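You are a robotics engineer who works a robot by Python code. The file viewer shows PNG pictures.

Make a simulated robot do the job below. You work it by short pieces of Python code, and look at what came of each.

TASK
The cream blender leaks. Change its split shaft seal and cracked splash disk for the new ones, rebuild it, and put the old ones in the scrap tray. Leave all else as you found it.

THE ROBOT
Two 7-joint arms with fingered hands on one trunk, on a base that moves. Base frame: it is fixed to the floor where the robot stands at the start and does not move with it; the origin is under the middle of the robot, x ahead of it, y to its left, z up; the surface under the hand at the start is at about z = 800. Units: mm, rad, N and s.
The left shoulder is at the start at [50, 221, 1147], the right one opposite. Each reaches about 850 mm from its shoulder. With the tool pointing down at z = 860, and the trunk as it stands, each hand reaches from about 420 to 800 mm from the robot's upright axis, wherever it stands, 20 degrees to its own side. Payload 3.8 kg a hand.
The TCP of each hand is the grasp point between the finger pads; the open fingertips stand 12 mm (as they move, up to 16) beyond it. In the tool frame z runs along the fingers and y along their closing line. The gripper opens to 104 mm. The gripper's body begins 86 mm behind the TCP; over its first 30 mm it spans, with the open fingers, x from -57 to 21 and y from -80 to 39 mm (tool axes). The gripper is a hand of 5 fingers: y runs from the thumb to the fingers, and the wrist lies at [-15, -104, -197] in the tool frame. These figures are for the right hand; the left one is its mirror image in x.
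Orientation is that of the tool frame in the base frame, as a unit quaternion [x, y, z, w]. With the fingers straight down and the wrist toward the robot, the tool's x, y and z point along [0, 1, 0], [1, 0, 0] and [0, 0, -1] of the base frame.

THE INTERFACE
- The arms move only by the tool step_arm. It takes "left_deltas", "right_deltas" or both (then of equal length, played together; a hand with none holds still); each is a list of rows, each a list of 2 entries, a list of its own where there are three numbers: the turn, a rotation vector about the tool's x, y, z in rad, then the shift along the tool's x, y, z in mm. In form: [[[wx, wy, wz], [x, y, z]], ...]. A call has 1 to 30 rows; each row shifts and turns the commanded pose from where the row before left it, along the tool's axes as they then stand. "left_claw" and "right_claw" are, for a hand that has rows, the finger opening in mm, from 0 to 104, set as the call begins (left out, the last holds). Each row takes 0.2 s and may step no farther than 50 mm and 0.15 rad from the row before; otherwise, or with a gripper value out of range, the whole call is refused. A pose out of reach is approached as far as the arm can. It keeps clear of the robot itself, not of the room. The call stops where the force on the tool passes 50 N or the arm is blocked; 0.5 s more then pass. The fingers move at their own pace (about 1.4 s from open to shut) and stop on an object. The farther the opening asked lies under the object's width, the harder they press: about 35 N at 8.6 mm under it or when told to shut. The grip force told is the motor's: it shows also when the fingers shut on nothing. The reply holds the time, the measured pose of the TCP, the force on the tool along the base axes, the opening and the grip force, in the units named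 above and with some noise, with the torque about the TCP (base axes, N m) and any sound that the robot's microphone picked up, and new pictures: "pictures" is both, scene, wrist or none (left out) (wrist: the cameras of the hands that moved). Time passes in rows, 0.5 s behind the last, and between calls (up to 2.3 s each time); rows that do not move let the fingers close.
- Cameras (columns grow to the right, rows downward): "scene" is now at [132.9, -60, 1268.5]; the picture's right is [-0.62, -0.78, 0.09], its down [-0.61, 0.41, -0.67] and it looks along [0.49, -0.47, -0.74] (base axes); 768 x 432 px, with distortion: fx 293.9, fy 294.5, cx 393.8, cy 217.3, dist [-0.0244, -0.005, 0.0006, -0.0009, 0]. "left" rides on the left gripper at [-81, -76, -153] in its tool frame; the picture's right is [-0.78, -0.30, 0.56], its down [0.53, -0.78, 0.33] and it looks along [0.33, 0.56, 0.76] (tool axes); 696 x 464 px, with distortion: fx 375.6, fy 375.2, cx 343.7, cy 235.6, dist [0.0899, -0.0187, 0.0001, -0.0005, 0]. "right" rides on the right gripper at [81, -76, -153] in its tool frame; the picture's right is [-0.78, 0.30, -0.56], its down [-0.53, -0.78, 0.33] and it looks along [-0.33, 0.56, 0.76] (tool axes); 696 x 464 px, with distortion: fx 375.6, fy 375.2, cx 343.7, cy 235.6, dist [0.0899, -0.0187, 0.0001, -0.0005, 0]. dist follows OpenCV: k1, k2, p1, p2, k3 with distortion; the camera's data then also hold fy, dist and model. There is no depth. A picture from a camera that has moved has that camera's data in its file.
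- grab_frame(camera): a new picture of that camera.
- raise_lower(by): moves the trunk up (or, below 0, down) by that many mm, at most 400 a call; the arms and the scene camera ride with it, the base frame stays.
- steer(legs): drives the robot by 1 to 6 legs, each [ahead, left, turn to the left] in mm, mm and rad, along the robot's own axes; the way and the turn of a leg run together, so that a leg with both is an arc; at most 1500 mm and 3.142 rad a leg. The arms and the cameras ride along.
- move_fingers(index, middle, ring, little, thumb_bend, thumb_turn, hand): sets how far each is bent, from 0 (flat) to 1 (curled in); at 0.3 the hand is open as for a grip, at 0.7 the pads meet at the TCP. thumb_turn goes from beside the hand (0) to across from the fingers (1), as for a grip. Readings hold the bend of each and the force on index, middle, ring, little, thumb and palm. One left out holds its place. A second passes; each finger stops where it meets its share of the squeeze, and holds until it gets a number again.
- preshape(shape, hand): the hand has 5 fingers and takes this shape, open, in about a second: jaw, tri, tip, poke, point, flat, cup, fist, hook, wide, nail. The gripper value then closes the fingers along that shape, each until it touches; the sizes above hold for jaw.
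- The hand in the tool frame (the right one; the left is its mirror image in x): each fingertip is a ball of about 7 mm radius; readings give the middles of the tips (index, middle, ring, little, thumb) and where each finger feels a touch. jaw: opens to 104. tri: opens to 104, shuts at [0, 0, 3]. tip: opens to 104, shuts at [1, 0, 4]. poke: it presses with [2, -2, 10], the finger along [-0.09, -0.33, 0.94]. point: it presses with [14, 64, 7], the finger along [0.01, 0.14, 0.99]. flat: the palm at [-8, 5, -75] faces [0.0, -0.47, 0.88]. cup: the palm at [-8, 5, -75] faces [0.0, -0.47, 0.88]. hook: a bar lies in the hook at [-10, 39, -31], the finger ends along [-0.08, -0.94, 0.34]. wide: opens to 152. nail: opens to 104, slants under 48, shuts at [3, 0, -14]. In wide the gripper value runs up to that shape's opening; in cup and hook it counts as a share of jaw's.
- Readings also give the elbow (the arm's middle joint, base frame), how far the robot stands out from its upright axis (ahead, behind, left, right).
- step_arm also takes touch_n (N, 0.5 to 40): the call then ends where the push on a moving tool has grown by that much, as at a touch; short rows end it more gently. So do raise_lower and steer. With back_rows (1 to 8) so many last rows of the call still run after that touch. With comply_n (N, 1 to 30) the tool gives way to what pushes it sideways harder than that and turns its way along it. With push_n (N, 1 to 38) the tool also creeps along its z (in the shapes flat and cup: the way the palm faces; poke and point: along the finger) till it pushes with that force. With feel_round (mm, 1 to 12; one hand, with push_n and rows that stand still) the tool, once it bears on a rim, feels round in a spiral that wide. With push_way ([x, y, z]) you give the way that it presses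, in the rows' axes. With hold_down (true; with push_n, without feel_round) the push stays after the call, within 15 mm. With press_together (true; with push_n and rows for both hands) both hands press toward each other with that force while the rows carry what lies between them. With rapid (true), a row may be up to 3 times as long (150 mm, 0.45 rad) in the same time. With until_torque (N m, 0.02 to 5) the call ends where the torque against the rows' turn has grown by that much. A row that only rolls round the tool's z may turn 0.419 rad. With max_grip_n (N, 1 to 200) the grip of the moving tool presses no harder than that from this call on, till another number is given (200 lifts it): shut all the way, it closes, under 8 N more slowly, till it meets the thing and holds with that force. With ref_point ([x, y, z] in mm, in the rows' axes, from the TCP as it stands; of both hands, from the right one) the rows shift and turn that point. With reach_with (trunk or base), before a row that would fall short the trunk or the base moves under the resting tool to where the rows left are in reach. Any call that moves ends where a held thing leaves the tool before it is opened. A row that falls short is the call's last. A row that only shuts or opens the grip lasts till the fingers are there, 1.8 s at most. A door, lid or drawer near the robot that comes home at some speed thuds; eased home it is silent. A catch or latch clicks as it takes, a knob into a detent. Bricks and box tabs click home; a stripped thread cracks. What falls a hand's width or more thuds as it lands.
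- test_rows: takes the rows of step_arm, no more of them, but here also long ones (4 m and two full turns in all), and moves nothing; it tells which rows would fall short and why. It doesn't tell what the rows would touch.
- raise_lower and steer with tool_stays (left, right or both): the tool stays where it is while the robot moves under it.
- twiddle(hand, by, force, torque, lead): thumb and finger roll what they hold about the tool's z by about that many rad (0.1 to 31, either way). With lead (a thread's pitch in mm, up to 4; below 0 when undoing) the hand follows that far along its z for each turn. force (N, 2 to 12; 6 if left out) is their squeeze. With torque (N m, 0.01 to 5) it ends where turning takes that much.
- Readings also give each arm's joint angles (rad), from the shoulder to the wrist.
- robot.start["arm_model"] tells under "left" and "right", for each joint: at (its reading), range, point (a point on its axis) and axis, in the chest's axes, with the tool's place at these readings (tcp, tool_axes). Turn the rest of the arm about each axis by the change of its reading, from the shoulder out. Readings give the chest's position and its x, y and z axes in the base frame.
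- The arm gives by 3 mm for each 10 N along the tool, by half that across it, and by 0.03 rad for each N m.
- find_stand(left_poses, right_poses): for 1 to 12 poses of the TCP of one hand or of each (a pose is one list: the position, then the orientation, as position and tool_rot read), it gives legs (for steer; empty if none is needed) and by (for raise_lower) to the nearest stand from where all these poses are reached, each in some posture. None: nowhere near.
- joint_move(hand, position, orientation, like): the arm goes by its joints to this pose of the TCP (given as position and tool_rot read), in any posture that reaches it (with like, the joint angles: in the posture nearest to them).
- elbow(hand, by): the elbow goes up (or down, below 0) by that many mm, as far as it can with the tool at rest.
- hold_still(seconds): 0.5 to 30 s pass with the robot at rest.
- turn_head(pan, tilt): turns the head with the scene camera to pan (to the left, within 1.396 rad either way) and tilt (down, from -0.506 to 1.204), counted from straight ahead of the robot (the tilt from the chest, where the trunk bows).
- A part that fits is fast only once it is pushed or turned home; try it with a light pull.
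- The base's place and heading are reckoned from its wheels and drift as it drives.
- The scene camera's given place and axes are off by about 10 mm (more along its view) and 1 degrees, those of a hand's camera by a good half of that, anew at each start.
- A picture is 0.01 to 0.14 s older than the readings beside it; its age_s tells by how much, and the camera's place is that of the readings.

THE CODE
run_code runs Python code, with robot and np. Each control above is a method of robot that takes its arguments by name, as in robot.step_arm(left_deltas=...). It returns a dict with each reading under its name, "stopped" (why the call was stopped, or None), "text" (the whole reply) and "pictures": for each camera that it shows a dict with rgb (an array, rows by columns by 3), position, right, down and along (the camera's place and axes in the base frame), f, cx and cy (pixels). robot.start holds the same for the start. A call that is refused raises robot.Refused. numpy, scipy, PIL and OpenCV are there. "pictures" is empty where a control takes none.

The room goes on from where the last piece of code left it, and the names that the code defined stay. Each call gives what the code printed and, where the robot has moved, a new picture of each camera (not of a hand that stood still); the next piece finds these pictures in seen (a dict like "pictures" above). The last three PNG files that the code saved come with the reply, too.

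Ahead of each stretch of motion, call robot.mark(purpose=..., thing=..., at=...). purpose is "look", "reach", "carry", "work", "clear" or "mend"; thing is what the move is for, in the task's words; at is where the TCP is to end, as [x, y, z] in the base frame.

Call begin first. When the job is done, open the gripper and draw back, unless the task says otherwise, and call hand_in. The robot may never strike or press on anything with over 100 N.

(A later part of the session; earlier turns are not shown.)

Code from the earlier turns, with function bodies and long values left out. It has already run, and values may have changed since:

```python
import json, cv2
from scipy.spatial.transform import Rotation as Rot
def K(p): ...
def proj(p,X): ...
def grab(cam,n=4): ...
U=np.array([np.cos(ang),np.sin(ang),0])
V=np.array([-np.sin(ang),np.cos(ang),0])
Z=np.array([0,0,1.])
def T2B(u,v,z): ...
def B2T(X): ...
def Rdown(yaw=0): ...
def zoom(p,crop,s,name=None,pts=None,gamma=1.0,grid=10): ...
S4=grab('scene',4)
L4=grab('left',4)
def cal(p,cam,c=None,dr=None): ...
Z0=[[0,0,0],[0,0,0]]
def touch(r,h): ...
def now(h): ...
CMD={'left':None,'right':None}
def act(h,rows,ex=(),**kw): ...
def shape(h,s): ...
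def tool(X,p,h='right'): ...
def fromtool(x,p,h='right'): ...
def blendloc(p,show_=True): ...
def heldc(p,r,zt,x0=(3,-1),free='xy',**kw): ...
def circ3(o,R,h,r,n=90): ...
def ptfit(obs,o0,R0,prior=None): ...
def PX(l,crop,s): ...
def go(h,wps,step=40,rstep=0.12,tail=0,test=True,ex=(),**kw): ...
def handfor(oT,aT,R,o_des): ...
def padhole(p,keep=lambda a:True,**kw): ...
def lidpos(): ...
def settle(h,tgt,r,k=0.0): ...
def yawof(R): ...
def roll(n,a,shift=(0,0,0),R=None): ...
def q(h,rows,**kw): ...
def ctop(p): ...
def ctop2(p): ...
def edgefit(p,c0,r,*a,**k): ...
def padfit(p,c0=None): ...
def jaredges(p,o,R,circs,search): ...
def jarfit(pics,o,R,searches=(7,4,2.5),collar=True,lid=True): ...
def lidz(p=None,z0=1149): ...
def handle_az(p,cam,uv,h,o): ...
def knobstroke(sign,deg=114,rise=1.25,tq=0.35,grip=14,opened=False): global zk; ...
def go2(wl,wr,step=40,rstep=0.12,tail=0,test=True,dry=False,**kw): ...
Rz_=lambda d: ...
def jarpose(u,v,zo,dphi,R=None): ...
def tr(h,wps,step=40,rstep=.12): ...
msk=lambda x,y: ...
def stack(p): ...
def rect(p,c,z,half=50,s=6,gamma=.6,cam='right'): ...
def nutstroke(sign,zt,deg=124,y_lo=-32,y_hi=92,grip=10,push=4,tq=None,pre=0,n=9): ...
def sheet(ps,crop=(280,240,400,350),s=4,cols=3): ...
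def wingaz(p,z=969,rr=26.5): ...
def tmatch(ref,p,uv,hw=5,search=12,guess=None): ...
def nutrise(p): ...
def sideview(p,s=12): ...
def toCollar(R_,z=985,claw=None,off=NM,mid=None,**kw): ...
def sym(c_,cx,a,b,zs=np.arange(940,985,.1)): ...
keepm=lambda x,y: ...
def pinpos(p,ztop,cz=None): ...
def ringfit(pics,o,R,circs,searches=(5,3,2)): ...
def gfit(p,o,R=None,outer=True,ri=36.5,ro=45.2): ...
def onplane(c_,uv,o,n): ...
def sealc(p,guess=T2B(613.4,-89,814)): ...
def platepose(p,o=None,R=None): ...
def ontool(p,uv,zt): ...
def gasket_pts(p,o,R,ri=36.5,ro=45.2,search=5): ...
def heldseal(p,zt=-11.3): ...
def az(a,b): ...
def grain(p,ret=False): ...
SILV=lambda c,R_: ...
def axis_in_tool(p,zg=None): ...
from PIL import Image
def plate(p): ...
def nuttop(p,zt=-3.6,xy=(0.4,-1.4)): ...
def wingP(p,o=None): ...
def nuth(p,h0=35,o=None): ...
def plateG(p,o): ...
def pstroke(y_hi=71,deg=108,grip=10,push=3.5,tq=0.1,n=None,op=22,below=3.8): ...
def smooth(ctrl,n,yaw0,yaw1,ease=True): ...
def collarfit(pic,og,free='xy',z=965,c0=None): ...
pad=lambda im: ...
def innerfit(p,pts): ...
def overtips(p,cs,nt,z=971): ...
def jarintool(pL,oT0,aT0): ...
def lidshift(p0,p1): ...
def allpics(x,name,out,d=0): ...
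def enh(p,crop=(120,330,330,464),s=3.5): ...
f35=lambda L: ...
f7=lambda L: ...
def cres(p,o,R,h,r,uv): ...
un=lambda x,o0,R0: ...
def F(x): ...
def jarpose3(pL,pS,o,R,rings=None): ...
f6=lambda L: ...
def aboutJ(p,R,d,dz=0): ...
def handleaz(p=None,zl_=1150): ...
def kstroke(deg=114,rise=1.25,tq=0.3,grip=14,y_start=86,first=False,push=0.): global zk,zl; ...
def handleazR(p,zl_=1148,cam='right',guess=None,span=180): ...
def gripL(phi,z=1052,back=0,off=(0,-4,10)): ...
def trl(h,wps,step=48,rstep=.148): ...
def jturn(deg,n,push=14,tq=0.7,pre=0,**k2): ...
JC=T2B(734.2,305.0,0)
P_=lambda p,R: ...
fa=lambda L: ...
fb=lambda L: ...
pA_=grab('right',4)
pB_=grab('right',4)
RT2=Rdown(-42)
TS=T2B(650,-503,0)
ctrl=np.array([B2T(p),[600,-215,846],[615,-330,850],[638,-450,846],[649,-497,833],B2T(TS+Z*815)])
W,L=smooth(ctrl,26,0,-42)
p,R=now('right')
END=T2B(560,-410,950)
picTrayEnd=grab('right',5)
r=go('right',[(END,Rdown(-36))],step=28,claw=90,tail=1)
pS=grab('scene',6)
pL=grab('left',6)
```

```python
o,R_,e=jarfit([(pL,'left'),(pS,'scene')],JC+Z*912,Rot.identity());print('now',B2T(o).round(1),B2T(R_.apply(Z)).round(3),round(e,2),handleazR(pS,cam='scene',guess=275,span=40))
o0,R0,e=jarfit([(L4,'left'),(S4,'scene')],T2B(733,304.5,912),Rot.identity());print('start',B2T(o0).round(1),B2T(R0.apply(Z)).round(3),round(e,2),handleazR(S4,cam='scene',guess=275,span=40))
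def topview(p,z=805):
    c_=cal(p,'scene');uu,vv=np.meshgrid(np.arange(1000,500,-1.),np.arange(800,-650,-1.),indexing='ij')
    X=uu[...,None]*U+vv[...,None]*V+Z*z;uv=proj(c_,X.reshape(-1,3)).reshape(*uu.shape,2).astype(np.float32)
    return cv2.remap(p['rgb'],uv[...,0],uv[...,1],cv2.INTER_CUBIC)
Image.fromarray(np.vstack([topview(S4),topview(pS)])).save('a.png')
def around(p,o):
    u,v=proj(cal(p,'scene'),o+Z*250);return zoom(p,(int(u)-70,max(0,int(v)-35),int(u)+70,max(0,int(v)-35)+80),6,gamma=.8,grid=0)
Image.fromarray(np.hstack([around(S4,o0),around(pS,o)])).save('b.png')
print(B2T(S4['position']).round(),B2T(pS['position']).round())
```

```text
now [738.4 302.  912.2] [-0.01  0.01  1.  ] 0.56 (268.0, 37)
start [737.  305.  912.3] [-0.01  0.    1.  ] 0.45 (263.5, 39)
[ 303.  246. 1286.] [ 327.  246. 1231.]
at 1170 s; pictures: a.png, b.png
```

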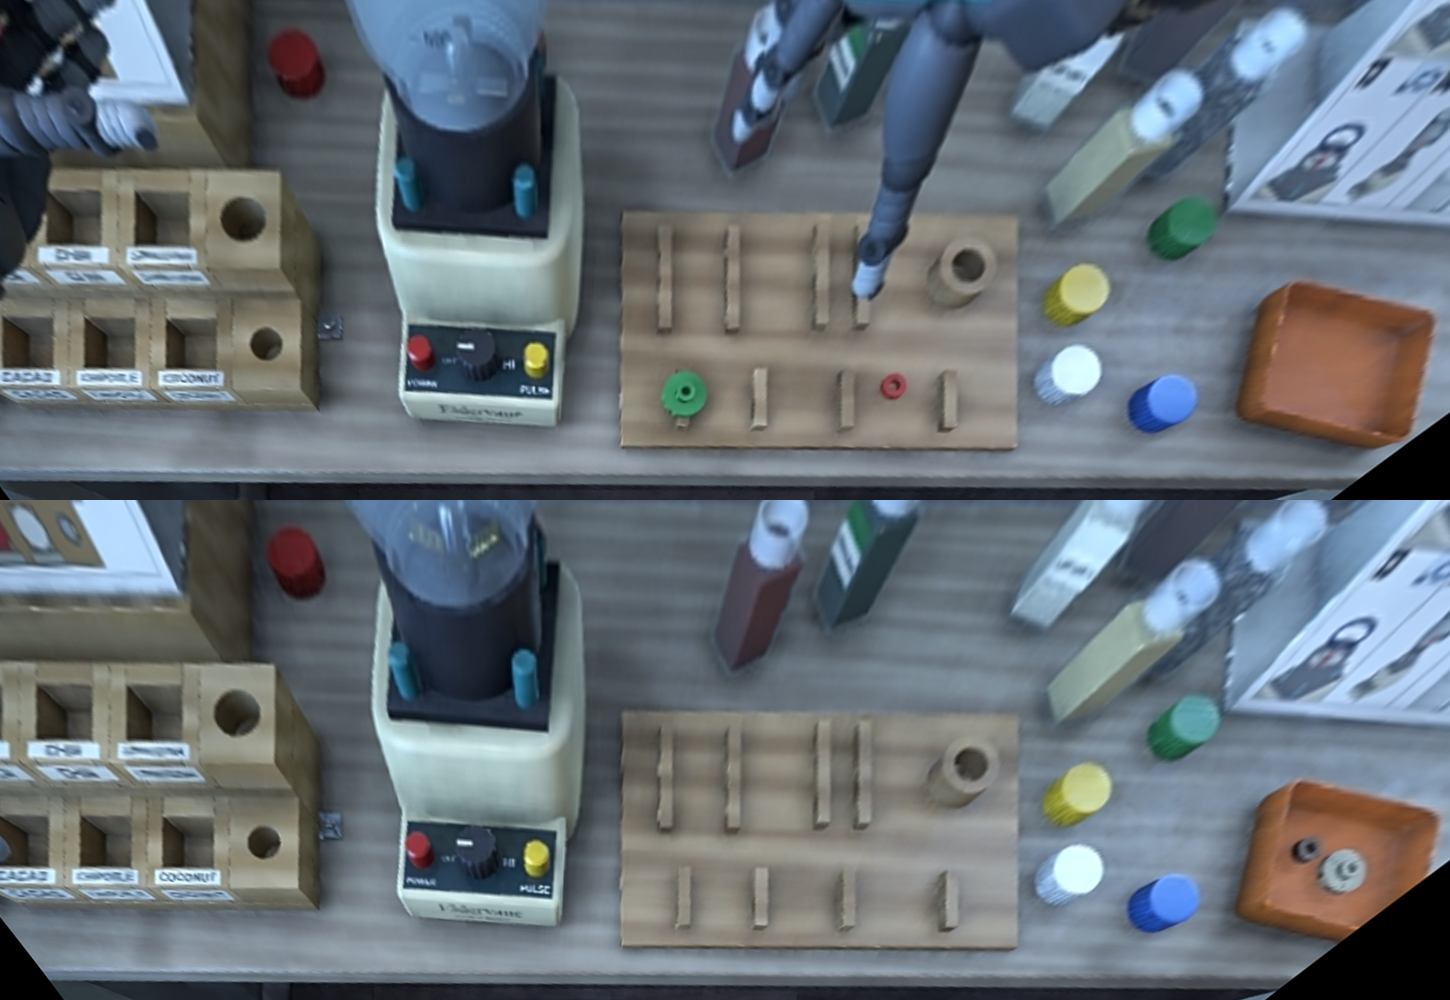

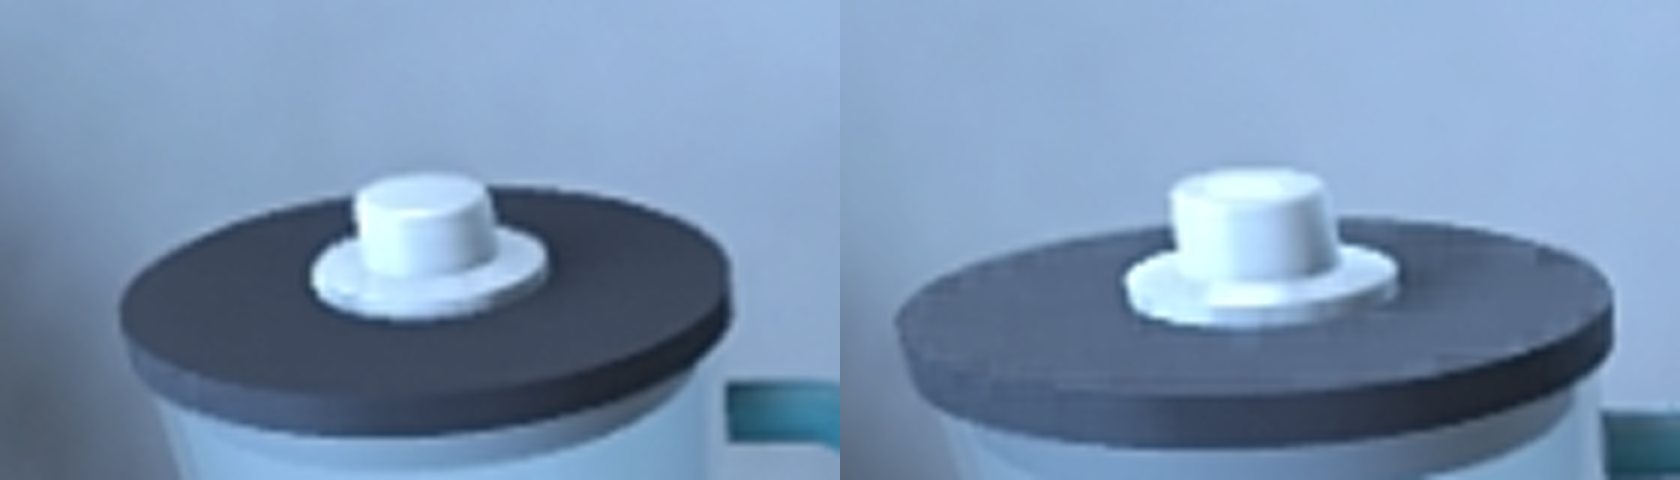

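Request:
hand_in()

```text
Handed in.
```

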